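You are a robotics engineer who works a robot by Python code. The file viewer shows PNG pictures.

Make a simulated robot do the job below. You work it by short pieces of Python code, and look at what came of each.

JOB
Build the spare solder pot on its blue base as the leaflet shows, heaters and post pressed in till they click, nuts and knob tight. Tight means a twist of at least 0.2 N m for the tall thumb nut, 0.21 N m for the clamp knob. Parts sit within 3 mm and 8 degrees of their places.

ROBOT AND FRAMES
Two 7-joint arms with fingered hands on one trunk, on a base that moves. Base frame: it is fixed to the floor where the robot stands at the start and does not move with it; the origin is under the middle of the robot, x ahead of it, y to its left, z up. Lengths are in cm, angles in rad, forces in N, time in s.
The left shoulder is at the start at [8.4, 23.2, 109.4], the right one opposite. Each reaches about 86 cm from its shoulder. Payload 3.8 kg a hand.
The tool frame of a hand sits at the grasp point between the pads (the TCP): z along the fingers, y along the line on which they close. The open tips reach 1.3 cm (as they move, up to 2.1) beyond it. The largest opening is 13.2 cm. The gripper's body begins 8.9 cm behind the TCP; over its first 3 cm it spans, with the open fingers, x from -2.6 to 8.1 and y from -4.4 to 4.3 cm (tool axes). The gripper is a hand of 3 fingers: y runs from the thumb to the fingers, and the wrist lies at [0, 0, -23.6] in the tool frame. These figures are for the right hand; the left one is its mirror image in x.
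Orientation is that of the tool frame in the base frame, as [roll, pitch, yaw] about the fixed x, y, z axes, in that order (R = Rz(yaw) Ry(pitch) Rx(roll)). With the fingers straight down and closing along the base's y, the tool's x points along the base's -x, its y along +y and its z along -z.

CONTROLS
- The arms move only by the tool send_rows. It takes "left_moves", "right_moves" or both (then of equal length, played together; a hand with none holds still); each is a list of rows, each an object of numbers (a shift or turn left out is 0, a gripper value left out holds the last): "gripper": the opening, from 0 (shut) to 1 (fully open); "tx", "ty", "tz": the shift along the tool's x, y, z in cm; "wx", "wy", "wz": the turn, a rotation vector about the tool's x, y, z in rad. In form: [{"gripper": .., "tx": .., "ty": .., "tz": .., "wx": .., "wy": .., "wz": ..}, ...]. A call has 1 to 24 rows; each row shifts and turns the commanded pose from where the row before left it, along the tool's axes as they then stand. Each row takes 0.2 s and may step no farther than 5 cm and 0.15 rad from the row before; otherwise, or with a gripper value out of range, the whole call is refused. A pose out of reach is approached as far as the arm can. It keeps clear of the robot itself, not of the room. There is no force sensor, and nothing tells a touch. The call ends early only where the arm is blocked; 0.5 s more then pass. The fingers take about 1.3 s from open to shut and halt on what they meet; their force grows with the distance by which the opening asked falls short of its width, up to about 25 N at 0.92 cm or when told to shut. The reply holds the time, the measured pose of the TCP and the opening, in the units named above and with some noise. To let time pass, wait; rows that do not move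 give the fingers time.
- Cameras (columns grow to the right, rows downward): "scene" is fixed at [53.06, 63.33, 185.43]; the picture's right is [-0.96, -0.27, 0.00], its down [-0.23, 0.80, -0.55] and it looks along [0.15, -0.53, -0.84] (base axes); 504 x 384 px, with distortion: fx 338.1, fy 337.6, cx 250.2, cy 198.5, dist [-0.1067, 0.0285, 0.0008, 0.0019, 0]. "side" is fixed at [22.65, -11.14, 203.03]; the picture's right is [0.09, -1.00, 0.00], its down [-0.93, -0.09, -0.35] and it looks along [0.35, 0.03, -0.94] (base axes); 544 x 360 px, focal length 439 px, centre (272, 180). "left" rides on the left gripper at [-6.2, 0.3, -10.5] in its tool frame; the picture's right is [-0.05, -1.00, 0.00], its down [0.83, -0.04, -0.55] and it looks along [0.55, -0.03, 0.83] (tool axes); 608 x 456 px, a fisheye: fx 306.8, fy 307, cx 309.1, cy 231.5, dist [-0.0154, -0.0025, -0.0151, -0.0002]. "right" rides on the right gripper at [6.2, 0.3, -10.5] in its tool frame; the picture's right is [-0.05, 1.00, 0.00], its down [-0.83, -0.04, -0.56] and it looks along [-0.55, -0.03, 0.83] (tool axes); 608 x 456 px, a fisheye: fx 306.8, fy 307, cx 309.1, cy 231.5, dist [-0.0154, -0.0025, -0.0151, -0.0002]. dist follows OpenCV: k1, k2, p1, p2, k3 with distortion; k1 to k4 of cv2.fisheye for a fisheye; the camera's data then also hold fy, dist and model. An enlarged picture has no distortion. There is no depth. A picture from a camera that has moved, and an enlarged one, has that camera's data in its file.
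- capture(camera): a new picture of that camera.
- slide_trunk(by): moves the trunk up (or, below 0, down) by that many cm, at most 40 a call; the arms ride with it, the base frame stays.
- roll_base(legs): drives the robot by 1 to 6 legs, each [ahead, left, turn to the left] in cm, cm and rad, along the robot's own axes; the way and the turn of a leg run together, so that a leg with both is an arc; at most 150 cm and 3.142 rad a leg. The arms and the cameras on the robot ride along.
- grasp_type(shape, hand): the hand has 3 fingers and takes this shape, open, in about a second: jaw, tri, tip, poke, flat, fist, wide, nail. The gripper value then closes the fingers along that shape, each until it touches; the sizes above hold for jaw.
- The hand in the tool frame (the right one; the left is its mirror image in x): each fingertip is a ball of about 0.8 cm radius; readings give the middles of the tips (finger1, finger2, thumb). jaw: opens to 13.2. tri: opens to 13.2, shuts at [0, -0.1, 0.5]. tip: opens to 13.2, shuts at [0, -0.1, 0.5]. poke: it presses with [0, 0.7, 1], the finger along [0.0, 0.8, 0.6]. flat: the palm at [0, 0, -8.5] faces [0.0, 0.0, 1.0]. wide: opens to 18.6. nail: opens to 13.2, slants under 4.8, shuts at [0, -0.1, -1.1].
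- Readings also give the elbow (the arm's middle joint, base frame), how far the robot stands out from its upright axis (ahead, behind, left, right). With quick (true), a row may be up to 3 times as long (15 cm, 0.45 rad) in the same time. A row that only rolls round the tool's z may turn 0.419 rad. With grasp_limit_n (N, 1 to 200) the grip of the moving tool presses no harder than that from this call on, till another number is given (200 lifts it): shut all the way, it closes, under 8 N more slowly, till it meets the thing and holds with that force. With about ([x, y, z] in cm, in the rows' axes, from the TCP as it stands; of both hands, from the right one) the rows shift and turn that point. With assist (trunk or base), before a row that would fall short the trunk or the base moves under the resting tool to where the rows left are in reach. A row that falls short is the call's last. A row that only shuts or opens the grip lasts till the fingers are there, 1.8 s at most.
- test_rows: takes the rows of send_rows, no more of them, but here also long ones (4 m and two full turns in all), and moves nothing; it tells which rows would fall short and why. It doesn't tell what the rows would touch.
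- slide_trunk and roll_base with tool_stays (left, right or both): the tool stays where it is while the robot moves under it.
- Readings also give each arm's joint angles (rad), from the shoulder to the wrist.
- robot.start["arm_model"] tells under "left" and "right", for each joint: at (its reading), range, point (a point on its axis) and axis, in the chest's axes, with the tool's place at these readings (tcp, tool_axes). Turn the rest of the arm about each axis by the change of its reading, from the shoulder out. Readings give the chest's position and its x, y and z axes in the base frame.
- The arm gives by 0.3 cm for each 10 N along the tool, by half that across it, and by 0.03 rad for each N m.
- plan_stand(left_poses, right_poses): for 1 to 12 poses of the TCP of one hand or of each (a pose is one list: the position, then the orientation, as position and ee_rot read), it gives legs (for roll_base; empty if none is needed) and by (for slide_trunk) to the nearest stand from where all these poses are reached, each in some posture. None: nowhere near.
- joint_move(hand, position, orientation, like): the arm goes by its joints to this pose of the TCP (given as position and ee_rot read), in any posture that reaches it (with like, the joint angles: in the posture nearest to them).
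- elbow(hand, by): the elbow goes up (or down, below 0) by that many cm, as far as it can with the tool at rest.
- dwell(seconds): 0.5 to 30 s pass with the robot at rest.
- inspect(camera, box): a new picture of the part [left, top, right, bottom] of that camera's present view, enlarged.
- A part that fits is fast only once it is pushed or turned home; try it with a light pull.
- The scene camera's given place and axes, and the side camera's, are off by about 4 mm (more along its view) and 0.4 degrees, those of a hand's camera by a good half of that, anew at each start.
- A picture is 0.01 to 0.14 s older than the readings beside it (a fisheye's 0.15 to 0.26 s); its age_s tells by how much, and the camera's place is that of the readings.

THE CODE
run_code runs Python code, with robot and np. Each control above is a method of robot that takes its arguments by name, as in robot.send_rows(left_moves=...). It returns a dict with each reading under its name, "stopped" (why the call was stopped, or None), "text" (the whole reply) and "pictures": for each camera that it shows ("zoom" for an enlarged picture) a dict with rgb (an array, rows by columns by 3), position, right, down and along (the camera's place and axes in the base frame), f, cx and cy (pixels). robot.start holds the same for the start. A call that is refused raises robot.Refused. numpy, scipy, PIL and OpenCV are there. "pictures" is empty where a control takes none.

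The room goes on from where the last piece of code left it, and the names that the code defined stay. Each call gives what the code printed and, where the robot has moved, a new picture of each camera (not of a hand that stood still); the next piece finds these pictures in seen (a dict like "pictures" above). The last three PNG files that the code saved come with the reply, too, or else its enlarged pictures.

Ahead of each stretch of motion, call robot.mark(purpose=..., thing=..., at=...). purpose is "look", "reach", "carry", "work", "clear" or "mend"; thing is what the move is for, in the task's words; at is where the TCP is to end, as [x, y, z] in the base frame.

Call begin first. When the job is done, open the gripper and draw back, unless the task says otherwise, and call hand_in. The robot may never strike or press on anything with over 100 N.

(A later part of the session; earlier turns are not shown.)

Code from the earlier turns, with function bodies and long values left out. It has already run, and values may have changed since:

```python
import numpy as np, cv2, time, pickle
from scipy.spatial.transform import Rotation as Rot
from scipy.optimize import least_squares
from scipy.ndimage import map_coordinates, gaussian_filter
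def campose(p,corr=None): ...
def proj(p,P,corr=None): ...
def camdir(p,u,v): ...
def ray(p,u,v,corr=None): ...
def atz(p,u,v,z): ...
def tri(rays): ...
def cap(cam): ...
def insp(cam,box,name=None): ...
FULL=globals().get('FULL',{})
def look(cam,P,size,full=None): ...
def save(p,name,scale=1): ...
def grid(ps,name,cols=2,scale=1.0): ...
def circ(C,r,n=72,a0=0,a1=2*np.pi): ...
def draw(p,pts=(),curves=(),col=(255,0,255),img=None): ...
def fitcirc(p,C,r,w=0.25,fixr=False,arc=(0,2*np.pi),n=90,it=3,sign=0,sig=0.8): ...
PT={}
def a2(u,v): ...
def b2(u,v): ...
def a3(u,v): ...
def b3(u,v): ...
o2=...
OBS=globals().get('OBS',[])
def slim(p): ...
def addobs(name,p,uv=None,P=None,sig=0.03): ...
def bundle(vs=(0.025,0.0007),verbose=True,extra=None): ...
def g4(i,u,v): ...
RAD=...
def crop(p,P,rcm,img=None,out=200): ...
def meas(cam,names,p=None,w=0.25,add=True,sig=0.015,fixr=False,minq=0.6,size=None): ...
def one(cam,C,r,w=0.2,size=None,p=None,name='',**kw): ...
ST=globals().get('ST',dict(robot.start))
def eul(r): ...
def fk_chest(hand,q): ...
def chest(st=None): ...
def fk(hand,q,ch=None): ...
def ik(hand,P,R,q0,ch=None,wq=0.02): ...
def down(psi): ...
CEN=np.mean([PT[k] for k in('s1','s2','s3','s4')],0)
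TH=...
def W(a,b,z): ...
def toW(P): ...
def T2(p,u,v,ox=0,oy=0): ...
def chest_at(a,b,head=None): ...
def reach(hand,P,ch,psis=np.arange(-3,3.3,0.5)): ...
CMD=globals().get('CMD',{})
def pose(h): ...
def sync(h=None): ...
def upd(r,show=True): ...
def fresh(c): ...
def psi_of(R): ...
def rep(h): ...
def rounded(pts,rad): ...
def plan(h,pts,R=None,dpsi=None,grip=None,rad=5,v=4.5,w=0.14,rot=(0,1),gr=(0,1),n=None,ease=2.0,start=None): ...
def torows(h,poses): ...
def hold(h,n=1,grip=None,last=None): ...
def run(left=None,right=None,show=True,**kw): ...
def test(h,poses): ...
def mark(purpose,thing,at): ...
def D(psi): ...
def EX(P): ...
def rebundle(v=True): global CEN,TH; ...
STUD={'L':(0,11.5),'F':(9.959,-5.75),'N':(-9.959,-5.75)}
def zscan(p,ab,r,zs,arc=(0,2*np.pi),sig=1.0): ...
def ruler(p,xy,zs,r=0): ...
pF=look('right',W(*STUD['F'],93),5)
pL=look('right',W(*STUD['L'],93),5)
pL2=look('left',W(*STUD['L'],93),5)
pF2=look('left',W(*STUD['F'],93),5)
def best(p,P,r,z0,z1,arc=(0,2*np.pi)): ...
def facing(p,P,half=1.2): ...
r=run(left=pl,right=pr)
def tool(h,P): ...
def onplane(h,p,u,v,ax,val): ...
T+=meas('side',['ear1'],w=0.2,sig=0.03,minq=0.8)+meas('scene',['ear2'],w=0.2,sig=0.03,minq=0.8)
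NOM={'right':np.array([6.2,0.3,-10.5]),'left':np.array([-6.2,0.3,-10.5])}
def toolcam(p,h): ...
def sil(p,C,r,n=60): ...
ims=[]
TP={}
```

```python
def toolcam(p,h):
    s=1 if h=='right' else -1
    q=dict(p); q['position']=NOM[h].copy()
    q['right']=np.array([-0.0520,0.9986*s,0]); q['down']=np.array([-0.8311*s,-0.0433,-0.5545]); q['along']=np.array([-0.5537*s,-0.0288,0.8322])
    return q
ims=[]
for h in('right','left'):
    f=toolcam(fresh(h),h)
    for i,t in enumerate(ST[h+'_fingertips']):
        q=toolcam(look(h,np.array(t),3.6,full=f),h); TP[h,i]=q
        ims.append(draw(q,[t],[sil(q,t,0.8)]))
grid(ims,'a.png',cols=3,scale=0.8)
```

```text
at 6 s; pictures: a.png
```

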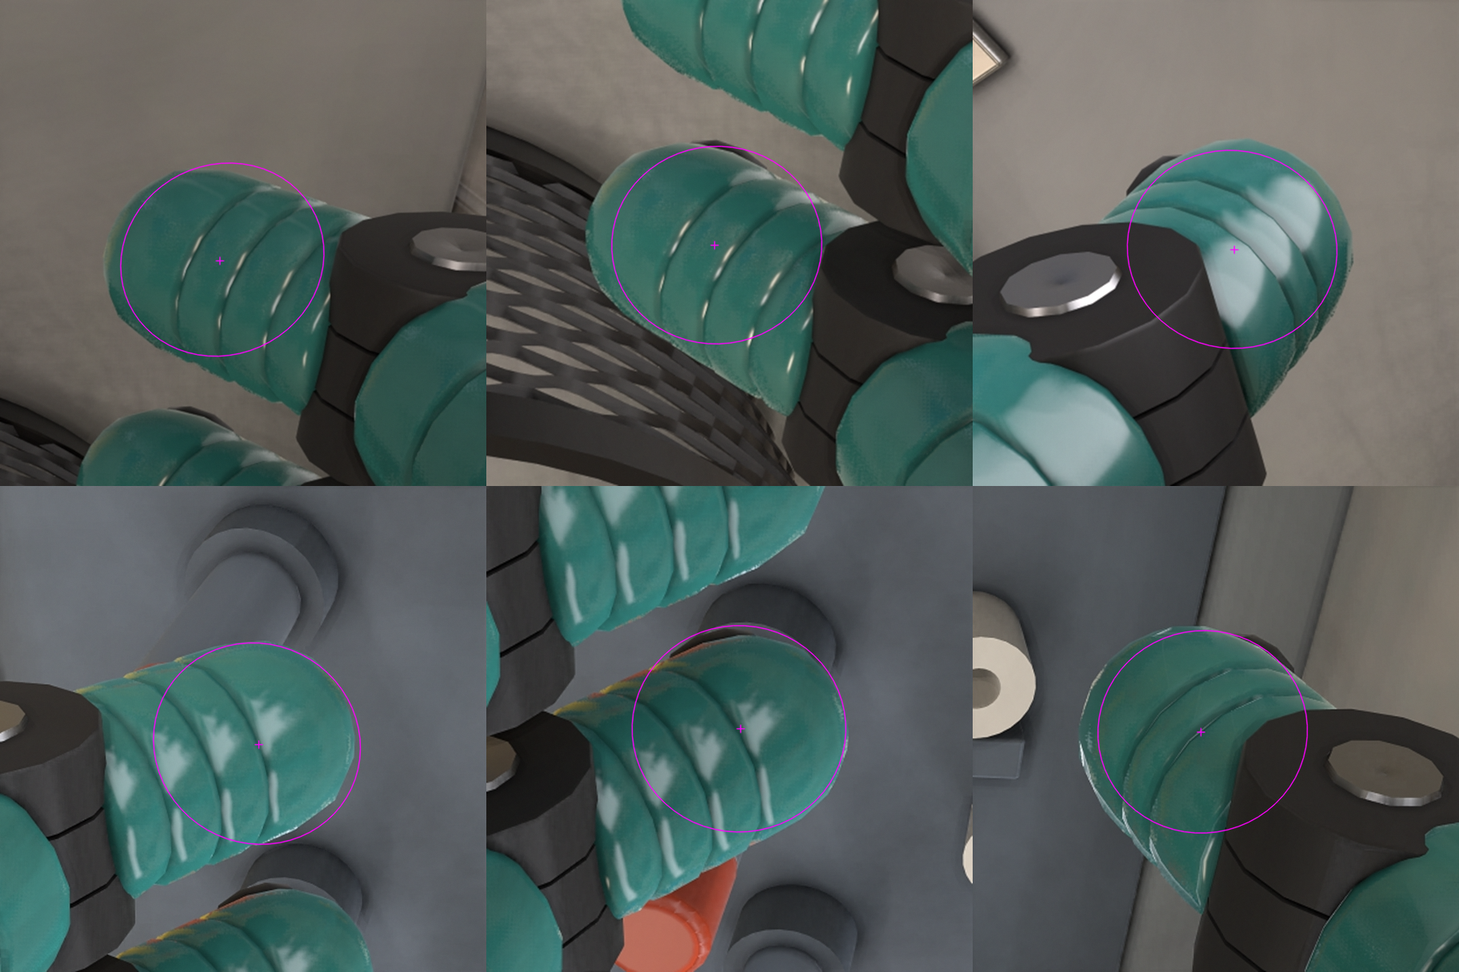

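```python
lib5=r'''
def hand_spheres(h,gap):
    s=1 if h=='right' else -1; out=[]
    tf=gap/2+0.8; tt=gap/2+0.9
    chains=[[(x,tf,0.5,0.82),(x,tf+(0.95 if gap<10 else 0.2),-1.7,1.05),(x,0.6*tf+2.9 if gap<10 else 6.9,-4.8,1.25),(x,2.8,-9.5,1.4)] for x in(1.2,-1.2)]
    chains.append([(0,-tt,0.42,0.9),(0,-tt-(0.8 if gap<10 else 0.2),-1.7,1.1),(0,-(0.55*tt+3.7) if gap<10 else -7.1,-4.7,1.3),(0,-2.9,-9.5,1.5)])
    for c in chains:
        c=np.array(c)
        for a,b in zip(c,c[1:]):
            for t in np.linspace(0,1,5): out.append(a+(b-a)*t)
    for y in(-1.6,0,1.6):
        for z in(-11.6,-14): out.append([0,y,z,2.9])
    for z in(-17,-20,-23.6): out.append([0,0,z,4.6])
    out+= [[6.9*s,0.3,-11.5,2.5],[4*s,0.3,-12,1.5]]
    return np.array(out,float)
def obst():
    """name -> (a, b, radius, top)"""
    O={}
    for k,r in [('h1',.75),('h2',.75),('h3',.75),('h4',.75),('sp1',.9),('sp2',.9),('sp3',.9),('n1',1.3),('n2',1.3),('n3',1.3),('knob',1.5),('probe',.75),('ring',1.8),('disc',2.8),('refl',6.8),('mesh',7.9),('cruc',6.8),('drip',9.0),('post',1.25),('skim',1.6),('s1',1.05),('s2',1.05),('s3',1.05),('s4',1.05),('pin',.8),('psock',1.7),('armsq',1.6)]:
        w=toW(PT[k]); O[k]=(w[0],w[1],r,w[2]+(0.3 if k in('post','skim') else 0))
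    for k,(a,b) in STUD.items(): O['sh'+k]=(a,b,0.66,CEN[2]+4.5); O['st'+k]=(a,b,0.3,CEN[2]+7.5)
    for a in(6.6,7.6,8.6,9.6): O['rail1_%.0f'%a]=(a,40.2,0.6,CEN[2]-1.7); O['rail2_%.0f'%a]=(a,52.2,0.6,CEN[2]-1.7)
    O.update(MOVED); return {k:v for k,v in O.items() if v is not None}
MOVED=globals().get('MOVED',{})
def clear(h,poses,skip=(),top=3,gap=None,full=13.2):
    O={k:v for k,v in obst().items() if k not in skip}; names=list(O); A=np.array([O[k] for k in names]); best={}
    Rw=Rot.from_euler('z',TH).as_matrix()
    ps=[poses[0]]
    for a,b in zip(poses,poses[1:]): ps+=[((a[0]+b[0])/2,b[1],(a[2]+b[2])/2),b]
    for i,(p,R,g) in enumerate(ps):
        S=hand_spheres(h,gap if gap is not None else g*full); P=(S[:,:3]@R.T+p-np.r_[CEN[:2],0])@Rw
        dr=np.maximum(0,np.hypot(P[:,None,0]-A[:,0],P[:,None,1]-A[:,1])-A[:,2]); dz=np.maximum(0,P[:,None,2]-A[:,3])
        d=(np.hypot(dr,dz)-S[:,3:4]).min(0)
        da=np.maximum(0,np.where(P[:,2]>92.3,(14+0.57*(P[:,2]-92.3)-P[:,0])*0.87,14-P[:,0])); db=np.maximum(0,np.maximum(13-P[:,1],P[:,1]-56.3)); dz=np.maximum(0,P[:,2]-118.5)
        dl=(np.sqrt(da**2+db**2+dz**2)-S[:,3]).min()
        for k,x in list(zip(names,d))+[('leaflet',dl)]:
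            if k not in best or x<best[k][0]: best[k]=(round(float(x),2),i//2)
    return sorted(best.items(),key=lambda kv:kv[1][0])[:top]
def shift(R): return (R+0.8-np.sqrt((R+0.8)**2-1.17**2))/2
def at(P,z): return np.array([P[0],P[1],z],float)
'''
open('lib5.py','w').write(lib5); exec(lib5)
def rebundle(v=True):
    global CEN,TH
    sd=bundle(extra=EX,vs=(0.06,0.001),verbose=v)
    CEN=np.mean([PT[k] for k in('s1','s2','s3','s4')],0)
    TH=np.mean([np.arctan2(*(PT['s1']-PT['s4'])[1::-1]),np.arctan2(*(PT['s2']-PT['s3'])[1::-1]),np.arctan2(*(PT['s1']-PT['s2'])[1::-1])-np.pi/2,np.arctan2(*(PT['s4']-PT['s3'])[1::-1])-np.pi/2])
    print('CEN',CEN,'TH %.4f'%TH,'sd',sd['s1'])
    return sd
for n,o in {'stF':[(pF,323,349),(pF2,330,334)],'shF':[(pF,252,231),(pF2,177,301)],'stL':[(pL,331,346),(pL2,314,330)],'shL':[(pL,153,293),(pL2,266,261)]}.items():
    for p,u,v in o: addobs(n,p,(u,v),sig=0.025)
OBS[:]=[o for o in OBS if o[0]!='pin']
for n in('post','skim'):
    for p,u,v in o2[n]: addobs(n,p,(u,v),sig=0.1)
sd=rebundle(); PT['pin']=at(CEN,CEN[2]+2.0)
PT['drip']=at(np.mean([PT[k] for k in('ear1','ear2','ear3')],0),CEN[2]-0.7); PT['mesh']=W(24.2,-40.8,CEN[2]+5.1)
for k in PT: print(k,toW(PT[k]).round(2),end='; ')
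print()
for psi in np.arange(1.57,3.3,0.25): print(round(psi,2),clear('left',[(at(PT['ring'],z),D(psi),0.36) for z in(92,90,88,86,85.6)],skip=['ring']))
print(clear('right',[(at(PT['disc'],z),D(-np.pi/2),0.56) for z in(92,90,88,86,85.3)],skip=['disc']))
for psi in(0,-np.pi/2): print(clear('right',[(at(CEN,z),D(psi),0.48) for z in(92,90,88,86.95)],skip=['pin']))
```

```text
side [-0.2442 -0.2966  0.2495 -0.0013 -0.0002  0.0016] sd [0.1564 0.2088 0.1646 0.0017 0.0012 0.001 ] rms 0.031 n 32
scene [-0.2869 -0.2112  0.2656 -0.0034 -0.0031 -0.0023] sd [0.1717 0.1832 0.1626 0.0014 0.0014 0.0011] rms 0.032 n 29
left [ 0.0396 -0.1347  0.0982 -0.0009  0.0009  0.0056] sd [0.07   0.1024 0.1421 0.0012 0.0013 0.0011] rms 0.018 n 38
right [-0.114   0.1544 -0.0575  0.0006  0.0016  0.0029] sd [0.0569 0.1034 0.1433 0.0015 0.0012 0.0012] rms 0.024 n 25
worst [('h1', 'side', np.float64(0.093)), ('h1', 'scene', np.float64(0.082)), ('psock', 'right', np.float64(0.072)), ('psock', 'scene', np.float64(0.071)), ('h3', 'side', np.float64(0.063)), ('stF', 'left', np.float64(0.019))]
views [0.086  0.0629 0.1345 0.0005 0.0009 0.0009]
CEN [63.4521 -7.6135 86.6797] TH -0.2685 sd [0.0441 0.0447 0.1669]
s1 [ 3.54  3.53 86.68]; s2 [ 3.54 -3.53 86.68]; s3 [-3.54 -3.53 86.68]; s4 [-3.54  3.53 86.68]; pin [ 0.    0.   88.68]; bFL [10.96 12.25 84.9 ]; bFR [ 10.94 -12.73  84.9 ]; bNR [-10.85 -12.69  84.9 ]; bNL [-10.87  12.2   84.9 ]; psock [  0.07 -11.83  86.42]; stL [ 0.   11.5  94.22]; stF [ 9.99 -5.76 94.22]; stN [-10.33  -6.05  94.5 ]; tFL [11.18 54.84 84.41]; tNR [-12.14  17.54  84.41]; ring [ 4.84 47.55 85.26]; sp1 [ 8.06 41.97 85.86]; sp2 [ 2.57 36.73 85.86]; sp3 [-0.32 22.1  85.86]; h1 [-1.42 51.73 91.42]; h2 [-1.49 45.66 91.42]; h3 [-1.46 39.68 91.41]; h4 [-1.52 33.66 91.41]; probe [ 7.62 33.04 92.48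]; skim [ 7.49 26.62 88.7 ]; post [ 7.53 20.3  98.68]; knob [-1.38 27.17 86.61]; n1 [-8.97 32.71 87.25]; n2 [-8.98 26.71 87.25]; n3 [-8.98 20.71 87.25]; armsq [-7.61 38.09 86.54]; disc [ 21.89 -27.46  85.29]; refl [ 22.67 -13.04  90.88]; mesh [ 24.2  -40.8   91.78]; cruc [23.58  3.97 91.04]; ear1 [  8.93 -29.46  84.16]; ear2 [ -1.45 -46.5   84.15]; tFR [10.96 17.17 84.64]; tNL [-12.52  54.57  84.64]; drip [ -1.17 -34.98  85.98]; ear3 [-10.99 -28.97  84.15]; shF [ 9.99 -5.76 91.23]; shL [ 0.01 11.5  91.23]; 
1.57 [('h2', (-0.33, 3)), ('h1', (1.31, 3)), ('leaflet', (2.08, 2))]
1.82 [('h2', (0.02, 3)), ('leaflet', (2.23, 2)), ('rail2_9', (2.35, 4))]
2.07 [('h2', (-0.34, 3)), ('rail2_8', (1.56, 4)), ('rail2_9', (1.63, 4))]
2.32 [('h2', (0.06, 4)), ('rail2_8', (0.89, 4)), ('rail2_7', (1.01, 4))]
2.57 [('rail2_7', (0.4, 4)), ('rail2_8', (0.58, 4)), ('h2', (1.11, 3))]
2.82 [('rail2_7', (0.21, 4)), ('rail2_8', (0.76, 4)), ('rail2_9', (1.55, 4))]
3.07 [('rail2_7', (0.56, 4)), ('sp1', (1.12, 4)), ('rail2_8', (1.35, 4))]
[('mesh', (3.12, 4)), ('refl', (3.46, 4)), ('drip', (8.91, 4))]
[('s1', (0.51, 3)), ('s4', (0.51, 3)), ('s2', (1.63, 3))]
[('s1', (0.5, 3)), ('s2', (0.5, 3)), ('s3', (1.62, 3))]
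at 6 s; pictures: none, as the robot has not moved
```

```python
def err(h): return pose(h)[0]-CMD[h][0]
ZT=lambda: CEN[2]-2.8
R=D(-np.pi/2); P=at(PT['disc'],ZT()+1.45)-R[:,1]*shift(2.8)+[0.08,0,0.11]
mark('reach','beige disc',P)
pr=plan('right',[P],R=R,grip=0.53,v=3.5); r=run(right=pr+hold('right',1,last=pr[-1]))
T=meas('right',['disc'],w=0.25)+meas('right',['ear1'],w=0.25,sig=0.02); 
print('disc in tool',tool('right',PT['disc']))
save(FULL['right'],'a.png')
```

```text
right W[ 21.89 -27.34  85.46] psi -1.569 tilt [-0.0016 -0.0037] gap 7.00 | meas-cmd W[0.02 0.1  0.02] rot [-0.0037  0.0016  0.0017] | q [ 1.93  1.09 -1.44  1.16  1.72 -1.48  0.5 ] t 7.1
right disc d [-0.114 -0.023] r 2.756 rms 0.005 good 0.98
right ear1 d [ 0.056 -0.061] r 0.418 rms 0.013 good 0.90
disc in tool [-0.1185 -0.0039  0.1706]
at 7 s; pictures: scene, right, side, a.png
```

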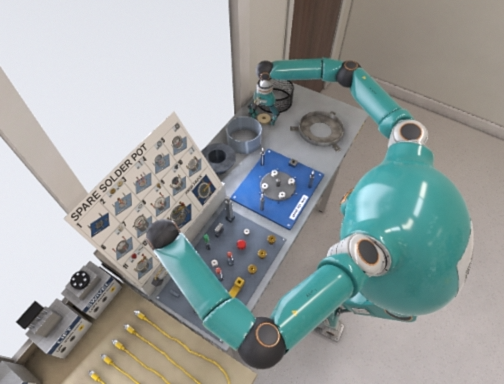

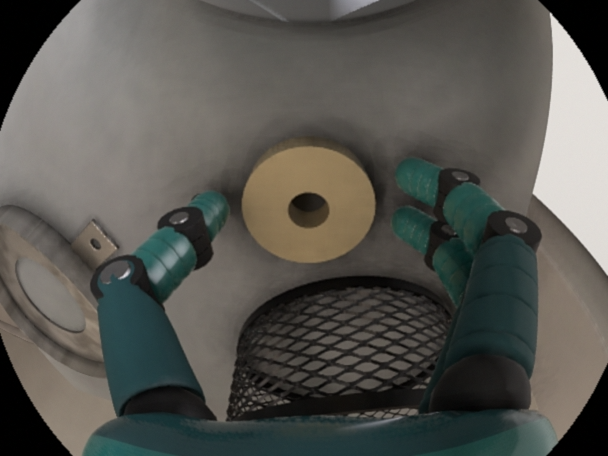

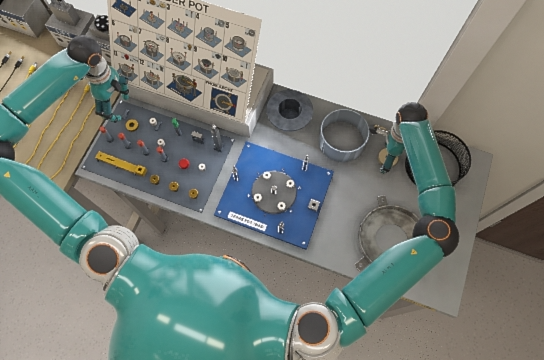

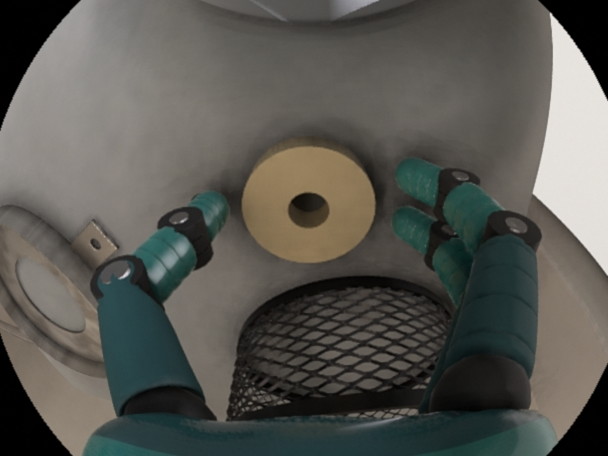

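```python
def inhand(h,r,C,w=0.25,size=None,show=True,fixz=False,p=None,**kw):
    """place, in the tool frame, of a level circle of known radius"""
    f=toolcam(FULL.get(h) or fresh(h),h); C=np.array(C,float)
    q=p or toolcam(look(h,C,size or max(3.2*r,3.6),full=f),h); o,_=campose(q)
    for k in range(3):
        C,r2,rms,g=fitcirc(q,C,r,w=w if k==0 else 0.1,fixr=fixz,**kw)
        if not fixz: C=o+(C-o)*r/r2
    if show: print('in %s tool'%h,C.round(3),'rms %.3f good %.2f'%(rms,g))
    inhand.img=draw(q,[C],[circ(C,r)]); inhand.q=q
    return C
C=inhand('right',2.8,[-0.1,0,0.3]); print(ST['right_fingertips'], tool('right',FULL['right']['position']))
```

```text
in right tool [-0.236 -0.131  0.45 ] rms 0.007 good 0.99
[[1.14, 4.29, 0.51], [-1.2, 4.33, 0.52], [-0.02, -4.46, 0.44]] [  6.178    0.3359 -10.585 ]
at 7 s; pictures: 221_zoom.png
```

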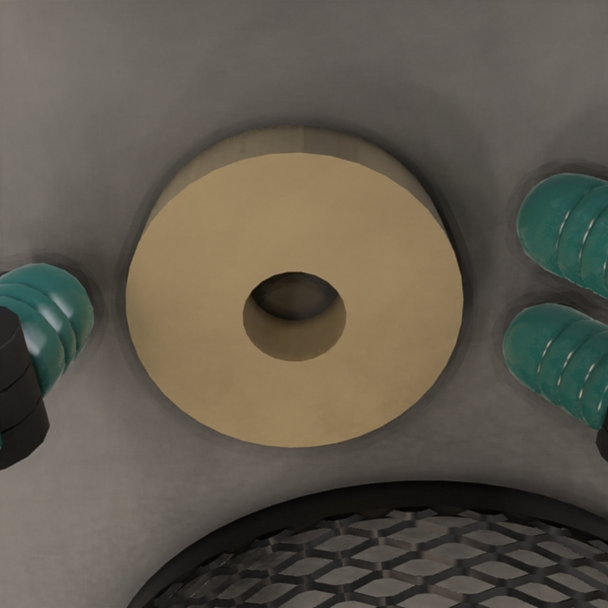

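```python
def fitball(q,t,r,ang):
    """fit the end cap's outline; ang: range of picture angles (deg) of the free outline"""
    uv=proj(q,np.array(t)); S=proj(q,sil(q,t,r)); rad=np.linalg.norm(S-uv,axis=1).mean()
    hsv=gaussian_filter(q['rgb'].astype(float),(1,1,0)); g=(hsv[...,1]-hsv[...,0])/(hsv.sum(2)+20)
    pts=[]
    for a in np.radians(np.linspace(*ang,40)):
        s=np.linspace(0.6,1.5,120)*rad; u=uv[0]+s*np.cos(a); v=uv[1]+s*np.sin(a)
        val=map_coordinates(g,[v-.5,u-.5],order=1,mode='nearest'); j=np.argmin(np.gradient(val)); pts.append((u[j],v[j]))
    d=np.array([ray(q,u,v)[1] for u,v in pts]); o,_=campose(q); c0=np.array(t)-o; L=np.linalg.norm(c0)
    def res(x):
        c=c0+np.array([x[0],x[1],0]); return np.linalg.norm(np.cross(c,d),axis=1)-x[2]
    s=least_squares(res,[0,0,r],loss='cauchy',f_scale=0.01); return np.array(t)+[s.x[0],s.x[1],0],s.x[2],np.median(np.abs(res(s.x))),pts
ims=[]
for h in('right','left'):
    f=toolcam(fresh(h),h)
    for i,t in enumerate(ST[h+'_fingertips']):
        q=toolcam(look(h,np.array(t),3.6,full=f),h)
        leftside=(i<2)==(h=='right')
        c,rr,e,pts=fitball(q,t,0.8,(130,260) if leftside else (-80,50))
        print(h,i,t,c.round(3),'r %.3f e %.3f'%(rr,e))
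        ims.append(draw(q,[c],[sil(q,c,rr)]))
grid(ims,'a.png',cols=3,scale=0.6)
```

```text
right 0 [1.14, 4.29, 0.51] [1.204 4.217 0.51 ] r 0.763 e 0.008
right 1 [-1.2, 4.33, 0.52] [-1.088  4.205  0.52 ] r 0.751 e 0.007
right 2 [-0.02, -4.46, 0.44] [ 0.045 -4.387  0.44 ] r 0.874 e 0.006
left 0 [-1.09, 3.29, 0.51] [-1.123  3.294  0.51 ] r 0.768 e 0.006
left 1 [1.14, 3.36, 0.57] [1.226 3.312 0.57 ] r 0.769 e 0.004
left 2 [-0.08, -3.38, 0.38] [-0.033 -3.334  0.38 ] r 0.856 e 0.011
at 7 s; pictures: a.png
```

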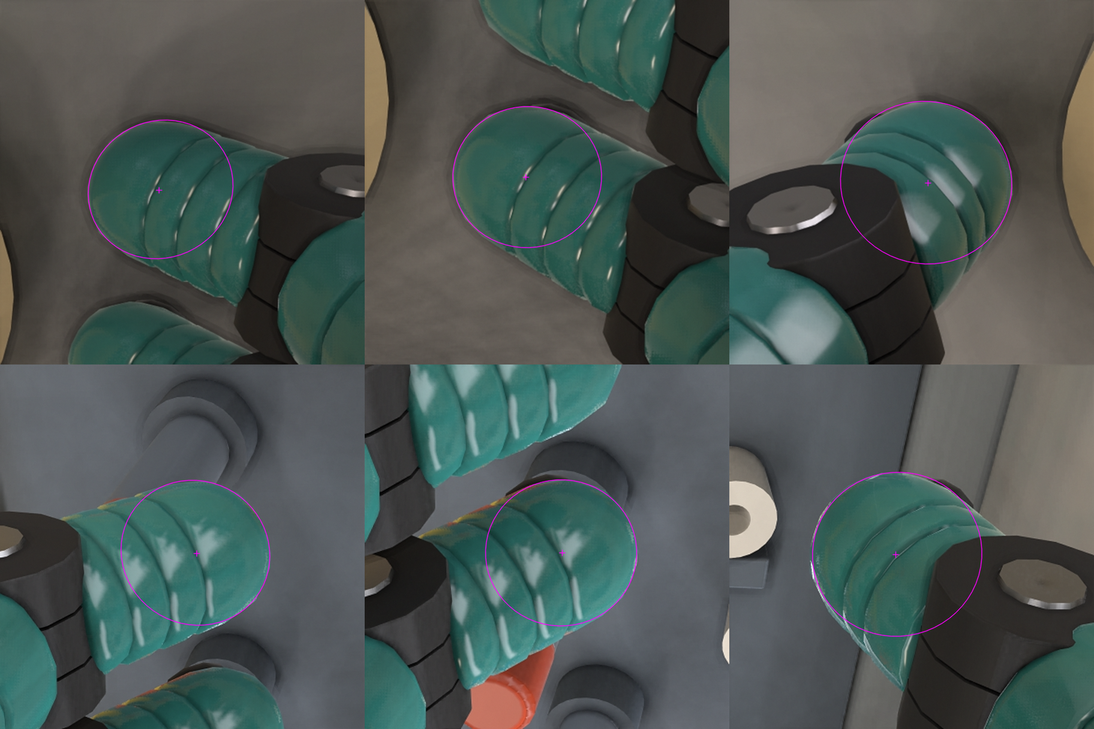

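```python
p,R=CMD['right']; P=p+R@np.array([-0.15,-0.2,0.27])
mark('reach','beige disc',P)
r=run(right=[(P,R,0.5)],show=False)
r=run(right=hold('right',1,grip=0),grasp_limit_n=12); print(ST['right_fingertips'])
C=inhand('right',2.8,[0,0.1,0.1]); save(inhand.img,'a.png')
```

```text
right W[ 21.76 -27.45  85.45] psi -1.573 tilt [ 0.0072 -0.0062] gap 4.81 | meas-cmd W[0.09 0.14 0.28] rot [-0.0061 -0.0072 -0.0023] | q [ 1.93  1.1  -1.44  1.18  1.72 -1.48  0.5 ] t 8.5
[[1.21, 3.36, 0.48], [-1.16, 3.42, 0.57], [0.01, -3.18, 0.4]]
in right tool [-0.022  0.223  0.123] rms 0.006 good 0.97
at 8 s; pictures: scene, right, side, a.png
```

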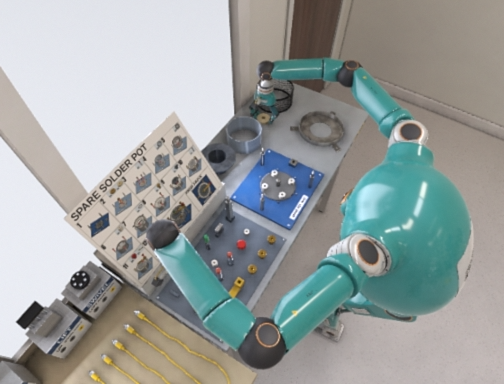

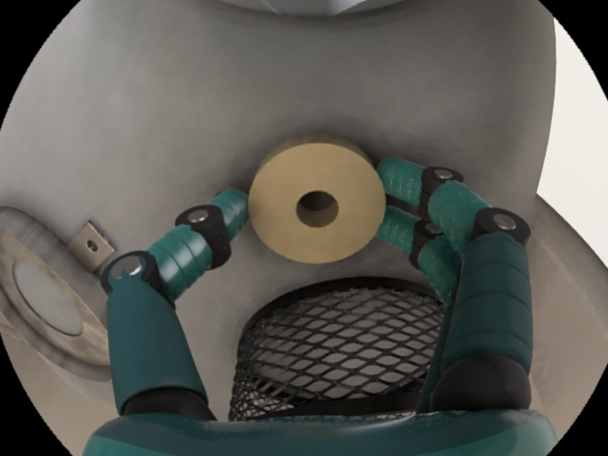

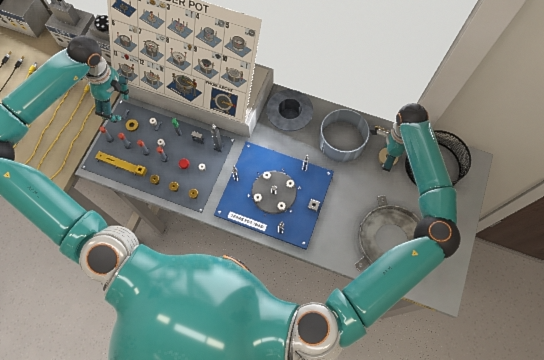

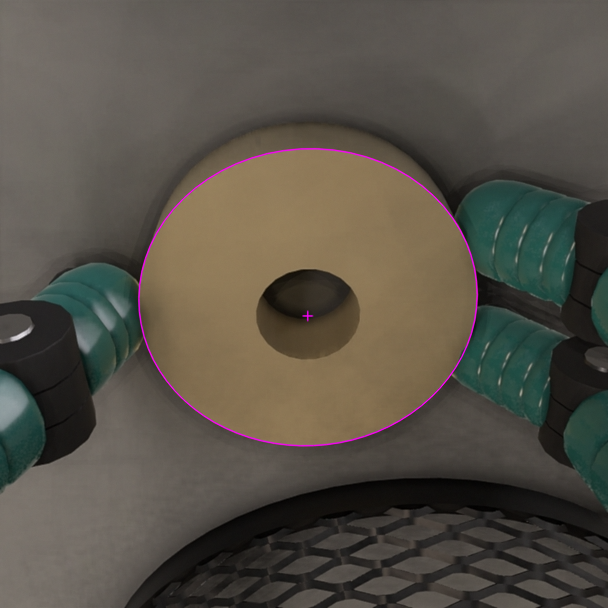

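```python
key=OBS[-1][4]; OBS[:]=[o for o in OBS if o[4]!=key]
R=D(-np.pi/2); p=CMD['right'][0]
P=at(CEN,91.4)-R@np.array([-0.02,0.22,0])
pr=plan('right',[at(p,99.5),at(P,99.5),P],R=R,rad=6)
print(clear('right',pr[3:],skip=['disc','pin'],gap=5.2))
mark('carry','beige disc',P)
r=run(right=pr+hold('right',3,last=pr[-1]))
C=inhand('right',2.8,[0,0.2,0.1]); im=inhand.img
T=meas('right',['s1','s2','s3','s4'],w=0.25,add=False); grid(T,'b.png',cols=4); save(im,'a.png')
```

```text
[('s1', (3.59, 10)), ('s2', (3.61, 10)), ('stF', (4.05, 5))]
right W[-0.24  0.04 91.39] psi -1.571 tilt [ 0.0003 -0.0011] gap 4.61 | meas-cmd W[-0.02  0.02 -0.01] rot [-0.0011 -0.0003 -0.0003] | q [ 2.24  0.85 -1.44  1.95  1.84 -1.46  1.58] t 12.0
in right tool [-0.057  0.25   0.093] rms 0.012 good 0.88
right s1 d [-0.132 -0.188] r 1.056 rms 0.004 good 0.99
right s2 d [0.108 0.079] r 0.986 rms 0.021 good 0.52
right s3 d [ 0.076 -0.181] r 0.925 rms 0.020 good 0.53
right s4 d [-0.186 -0.181] r 1.056 rms 0.005 good 0.93
at 12 s; pictures: scene, right, side, b.png, a.png
```

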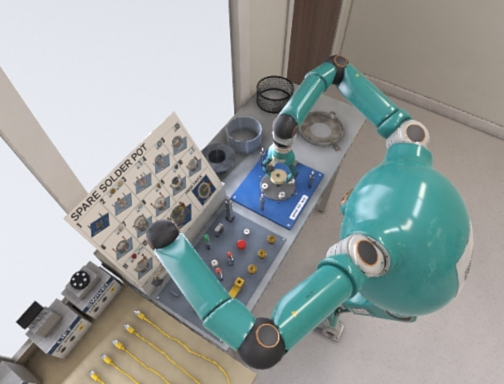

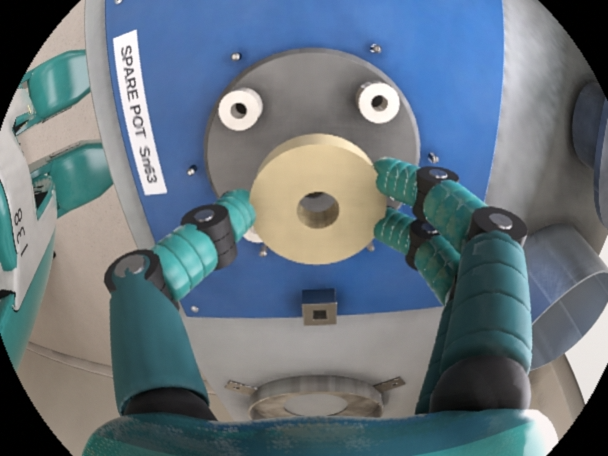

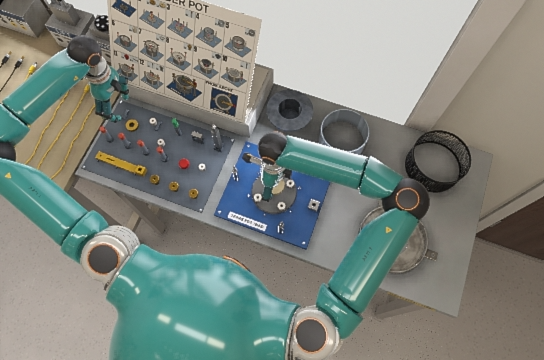

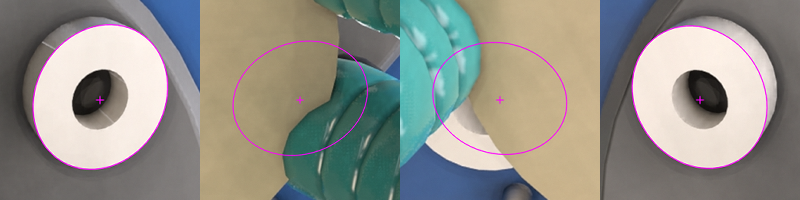

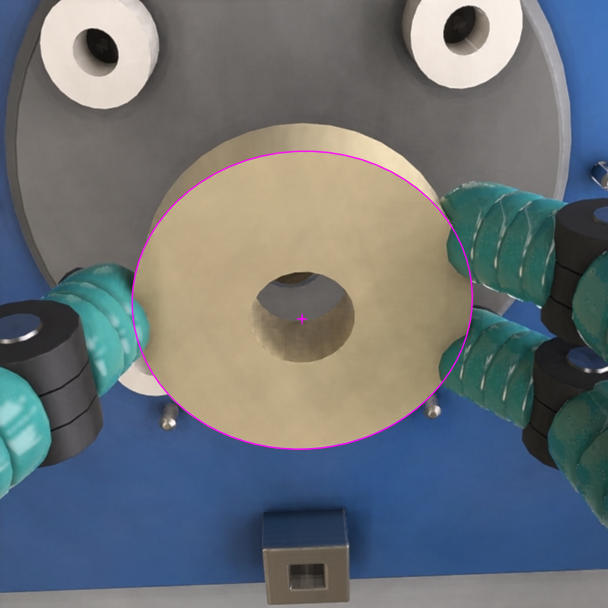

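```python
lib6=r'''
RAD['psock']=0
def locate(h,names,w=0.3,add=True,minq=0.8,verbose=True):
    """true pose of the tool from mapped round parts seen by its camera"""
    f=FULL.get(h) or fresh(h); obs=[]; tiles=[]
    for n in names:
        q=look(h,PT[n],max(RAD[n]*3.2,3.6))
        C,r,rms,g=fitcirc(q,PT[n],RAD[n],w=w)
        if g<minq: C,r,rms,g=fitcirc(q,C,RAD[n],w=w)
        tiles.append(crop(q,C,max(r*1.5,.6),draw(q,[C],[circ(C,r)])))
        if g>=minq and abs(r/RAD[n]-1)<0.06:
            obs.append((n,camdir(q,*proj(q,C)),np.linalg.norm(C-campose(q)[0])*RAD[n]/r))
            if add: addobs(n,q,P=C,sig=0.015)
        elif verbose: print('  missed',n,round(r,3),round(g,2))
    o,Rc=campose(f)
    def res(x):
        R2=Rot.from_rotvec(x[3:]).as_matrix()@Rc; r=[x[:3]/0.15,x[3:]/0.0012]
        for n,d,L in obs:
            v=PT[n]-o-x[:3]; r+=[np.cross(v,R2@d)/0.012,[(np.linalg.norm(v)-L)/(0.008*L)]]
        return np.concatenate(r)
    s=least_squares(res,np.zeros(6)); x=s.x
    ot,Rt=campose(toolcam(f,h)); R2=Rot.from_rotvec(x[3:]).as_matrix()@Rc
    Rtool=R2@Rt.T; ptool=o+x[:3]-Rtool@ot
    locate.tiles=tiles
    if verbose: print('locate',h,'n',len(obs),'cam shift',x.round(3),'| true-read',(toW(ptool)-toW(pose(h)[0])).round(3),'true-cmd',(toW(ptool)-toW(CMD[h][0])).round(3),'cost %.1f'%s.cost)
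    return ptool,Rtool
'''
open('lib6.py','w').write(lib6); exec(lib6)
pt,Rt=locate('right',['s1','s4'])
Cw=pt+Rt@C; print('disc',toW(Cw))
q=look('scene',Cw,14); C2,r2,rms,g=fitcirc(q,Cw,2.8,w=0.3); print('scene',toW(C2),r2,rms,g)
q2=look('left',Cw,9); C3,r3,rms,g=fitcirc(q2,Cw,2.8,w=0.3); print('left',toW(C3),r3,rms,g)
grid([draw(q,[C2],[circ(C2,r2)]),draw(q2,[C3],[circ(C3,r3)])],'a.png')
```

```text
locate right n 2 cam shift [ 0.151  0.163 -0.104  0.    -0.    -0.   ] | true-read [ 0.159  0.066 -0.08 ] true-cmd [ 0.138  0.087 -0.09 ] cost 1.6
disc [ 0.1677  0.0496 91.2171]
scene [ 0.1983  0.0362 91.2171] 2.787074098512542 0.01170871732396813 0.7555555555555555
left [ 0.2424  0.0371 91.2171] 2.6925213085493156 0.020494899100599522 0.4888888888888889
at 12 s; pictures: a.png
```

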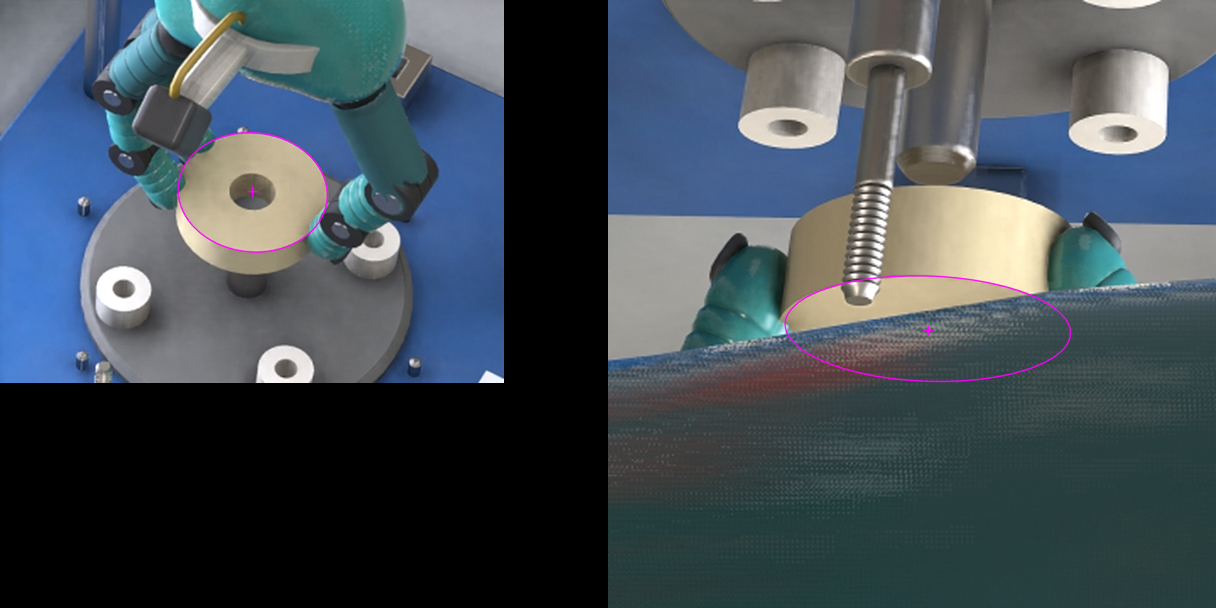

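```python
def dW(a,b,z): return W(a,b,z)-W(0,0,0)
p,R=CMD['right']; p1=p+dW(-0.18,-0.04,-0.6); p2=p1+[0,0,-3.66]
mark('carry','beige disc',p2)
pr=plan('right',[p1,p2],rad=0.3,v=1.0,ease=1.5)
r=run(right=pr+hold('right',2,last=pr[-1]))
C=inhand('right',2.8,[0,0.2,0.1]); save(inhand.img,'a.png'); pt,Rt=locate('right',['s1','s4']); print(toW(pt+Rt@C))
```

```text
right W[-0.31  0.11 87.15] psi -1.571 tilt [ 0.0003 -0.0011] gap 4.61 | meas-cmd W[0.09 0.13 0.01] rot [-0.0011 -0.0003 -0.0003] | q [ 2.17  0.83 -1.48  1.98  1.74 -1.4   1.61] t 13.7
in right tool [-0.055  0.247  0.08 ] rms 0.011 good 0.86
locate right n 2 cam shift [ 0.112  0.093 -0.023  0.    -0.    -0.   ] | true-read [ 0.06  -0.003 -0.101] true-cmd [ 0.146  0.131 -0.091] cost 0.7
[-0.0066  0.0566 86.9692]
at 14 s; pictures: scene, right, side, a.png
```

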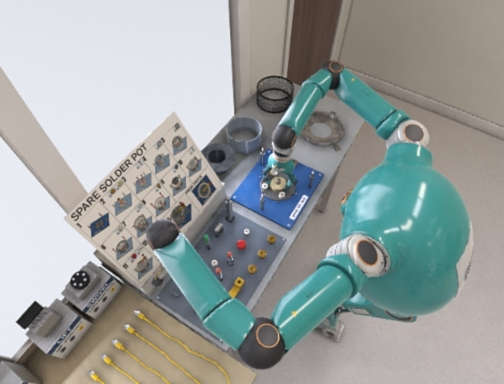

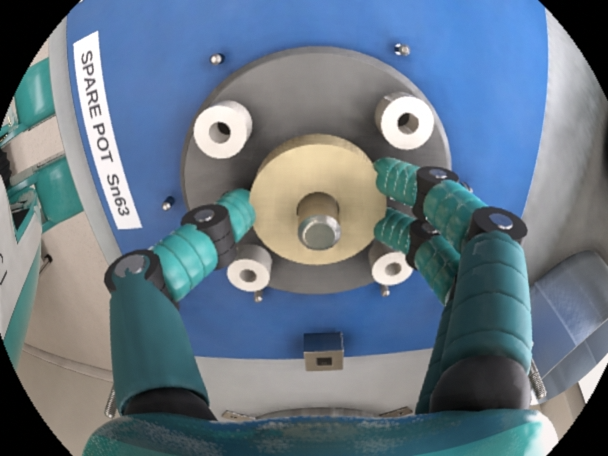

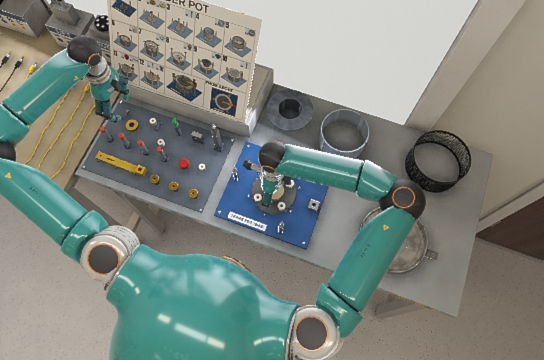

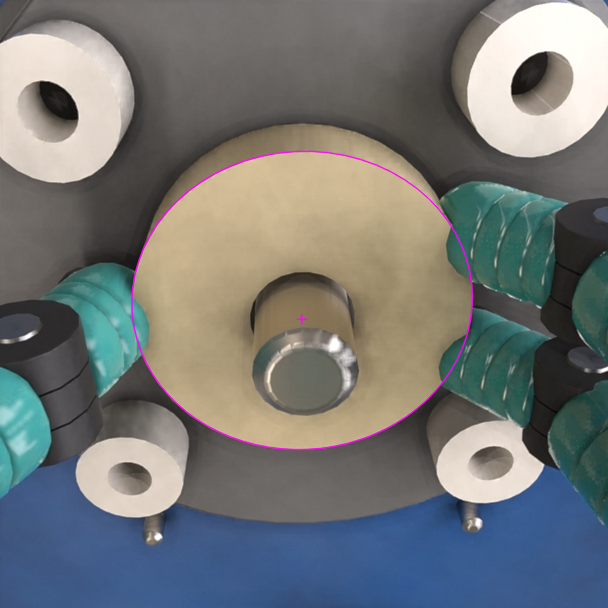

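```python
MOVED['disc']=(0,0,2.8,CEN[2]+0.2)
p,R=CMD['right']
mark('clear','beige disc',p)
r=run(right=[(p+[0,0,-0.05],R,0.48)],show=False)
Pk=at(PT['refl'],101)
pr=plan('right',[at(p,100),at(Pk,103),Pk],R=D(-3.6),dpsi=-3.6+np.pi/2,grip=1.0,rad=6,rot=(0.25,1),gr=(0.35,1))
Rl=D(3.0); Pl=at(PT['ring'],88.3)-Rl[:,1]*shift(1.8)
pl=plan('left',[Pl],R=Rl,grip=0.36,rot=(0,0.62),n=len(pr))
print(clear('right',pr,skip=['disc','pin']),clear('left',pl,skip=['ring'])); test('right',pr)
print(max(np.abs(r_['wz']) for r_ in torows('left',pl) if 'wz' in r_))
```

```text
[('s2', (0.5, 0)), ('s1', (0.54, 0)), ('s3', (1.73, 0))] [('h2', (2.15, 8)), ('rail2_7', (2.24, 21)), ('sp1', (2.38, 21))]
right 22 rows: every row is in reach
right fingertips at the last pose, as now bent (base frame): [[80.1, -29.9, 100.5], [78.3, -28.3, 100.5], [84.5, -23.1, 100.6]]
0.11479121184370121
at 15 s; pictures: scene, right, side
```

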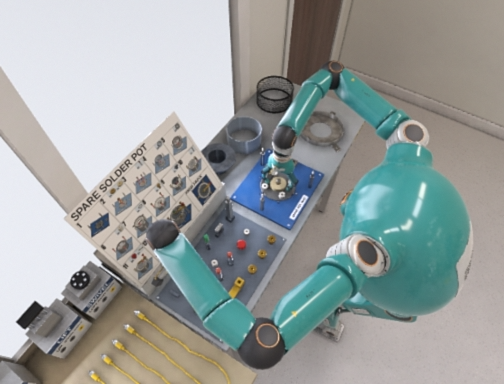

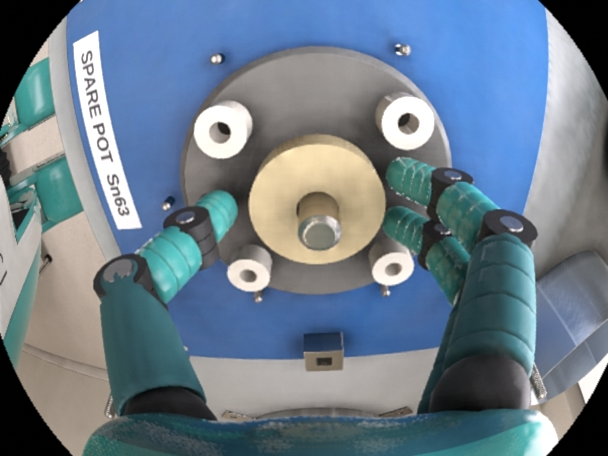

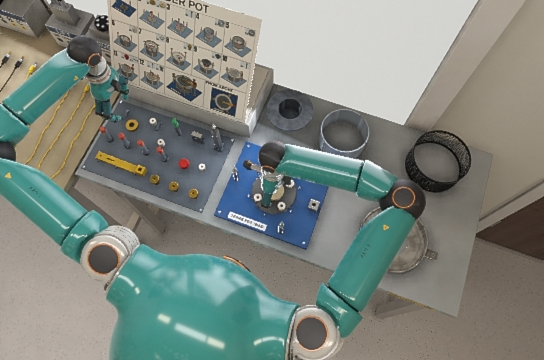

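```python
mark('reach','brass ring',Pl)
r=run(left=pl+hold('left',2,last=pl[-1]),right=pr)
pt,Rt=locate('left',['ring','sp1']); T=locate.tiles
C=inhand('left',1.8,(PT['ring']-pt)@Rt); print(ST['left_fingertips'])
locate('right',['s1','s2','s3','s4']); T+=locate.tiles
grid(T,'a.png',cols=6)
```

```text
left W[ 4.78 47.36 88.24] psi 2.998 tilt [ 0.0007 -0.0009] gap 4.83 | meas-cmd W[-0.08 -0.33 -0.06] rot [-0.0009 -0.0007 -0.0019] | q [ 2.26  1.79 -1.93  1.76 -1.32  1.36  1.78] t 19.8
right W[ 22.64 -13.02 101.  ] psi 2.683 tilt [-0.0042  0.0058] gap 13.18 | meas-cmd W[-0.03  0.02  0.  ] rot [ 0.0058  0.0042 -0.0001] | q [ 2.35  0.79 -1.64  0.89  1.98 -1.68  2.62] t 19.8
  missed sp1 0.918 0.42
locate left n 1 cam shift [-0.01   0.222  0.033  0.    -0.     0.   ] | true-read [ 0.03   0.237 -0.189] true-cmd [-0.05  -0.092 -0.249] cost 1.2
in left tool [0.056 0.038 2.834] rms 0.004 good 1.00
[[-1.23, 3.21, 0.42], [1.2, 3.16, 0.46], [0.08, -3.27, 0.44]]
  missed s2 1.047 0.78
locate right n 3 cam shift [ 0.06   0.049  0.026 -0.     0.    -0.001] | true-read [ 0.052  0.057 -0.128] true-cmd [ 0.02   0.081 -0.128] cost 0.7
at 20 s; pictures: scene, right, left, side, a.png
```

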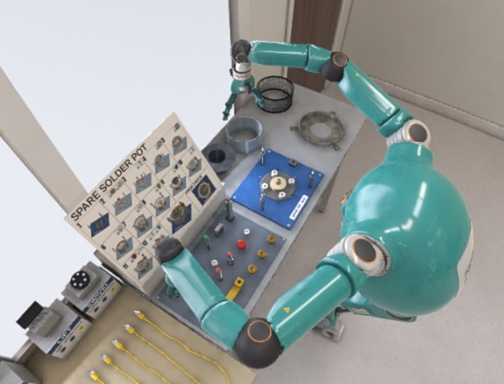

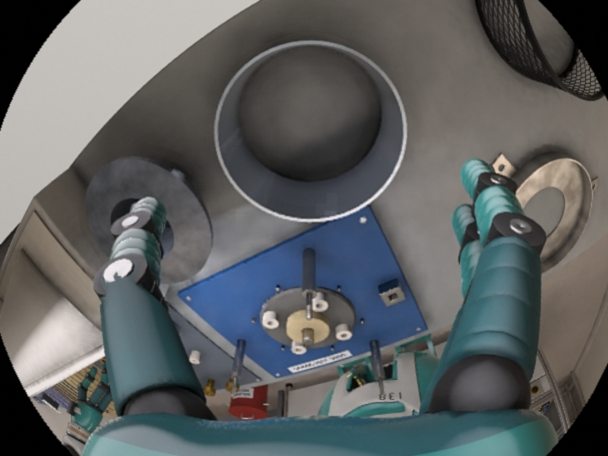

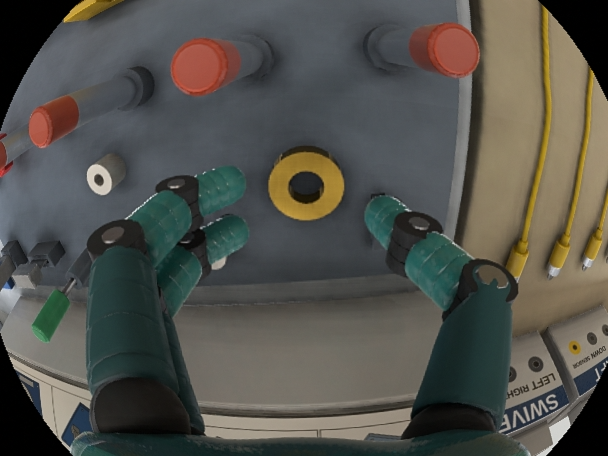

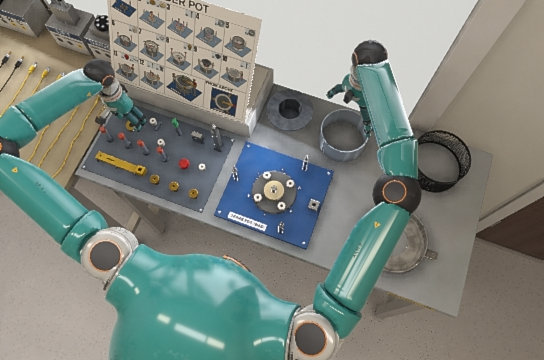

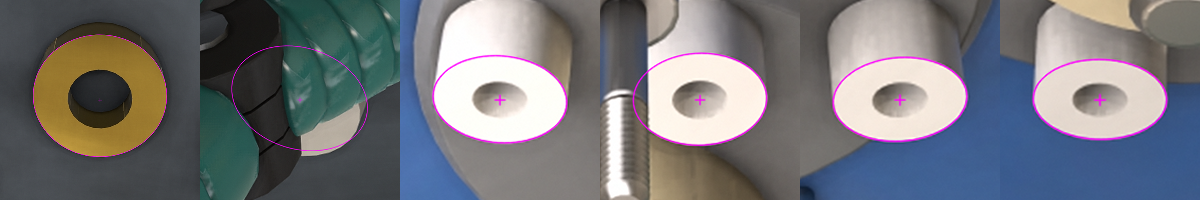

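```python
p,R=CMD['left']; P=p+R@(C-[0,0.16,0.47])
mark('reach','brass ring',P)
pl=plan('left',[P],v=1.2,ease=1.3,grip=0.345)
r=run(left=pl+hold('left',1,last=pl[-1]),show=False)
r=run(left=hold('left',1,grip=0),grasp_limit_n=8); print(ST['left_fingertips'])
C=inhand('left',1.8,[0,0.16,0.47]); save(inhand.img,'a.png')
```

```text
left W[ 4.98 47.69 86.63] psi 3.001 tilt [0.013  0.0124] gap 2.07 | meas-cmd W[ 0.05 -0.11  0.69] rot [ 0.0124 -0.013   0.0011] | q [ 2.22  1.78 -1.93  1.77 -1.35  1.31  1.8 ] t 23.0
[[-1.16, 0.61, 0.47], [1.23, 0.51, 0.53], [0.07, -3.0, 0.35]]
in left tool [-0.53   0.036  0.069] rms 0.018 good 0.63
at 23 s; pictures: scene, left, side, a.png
```

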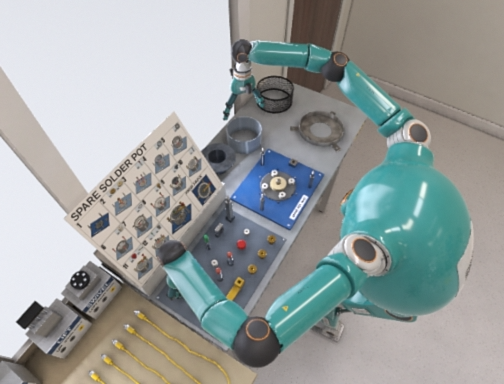

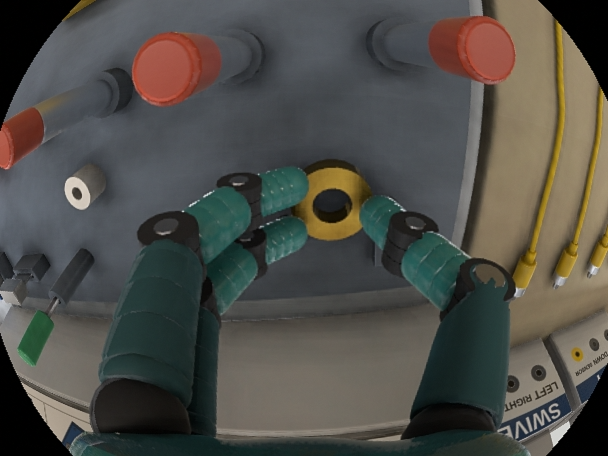

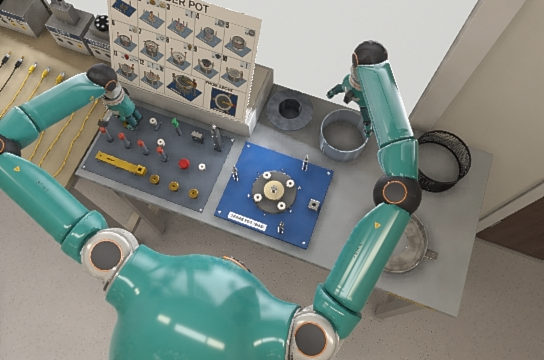

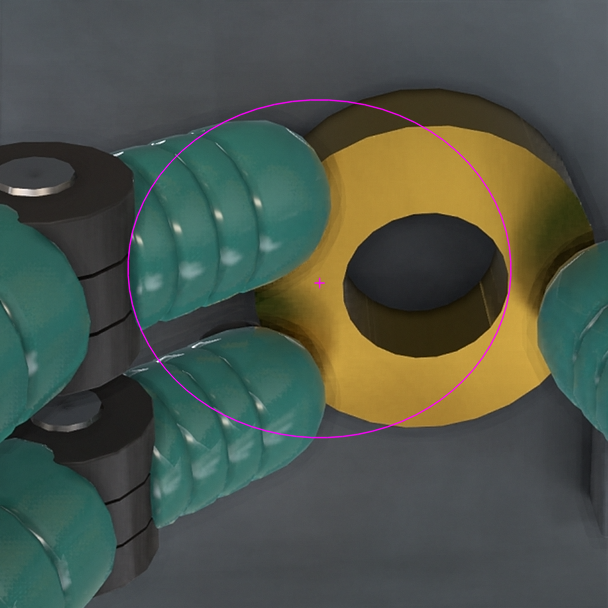

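```python
C=inhand('left',0.856,[0,-1.0,1.0],w=0.3,size=6); im=inhand.img
p,R=pose('left'); print('ring',toW(p+R@C))
q=look('side',W(7,50,85),12); q2=look('scene',W(7,50,85),12); grid([im,q,q2],'a.png',cols=3)
for nm,(u,v) in {'near-left':(124,236),'near-right':(147,247),'far-left':(172,147),'far-right':(193,154)}.items(): pass
f=robot.start['pictures']; 
zz=insp('left',[340,200,440,290]); save(zz,'b.png')
```

```text
in left tool [ 0.051 -1.088  1.11 ] rms 0.004 good 1.00
ring [ 5.1971 48.7817 85.5388]
at 23 s; pictures: a.png, b.png
```

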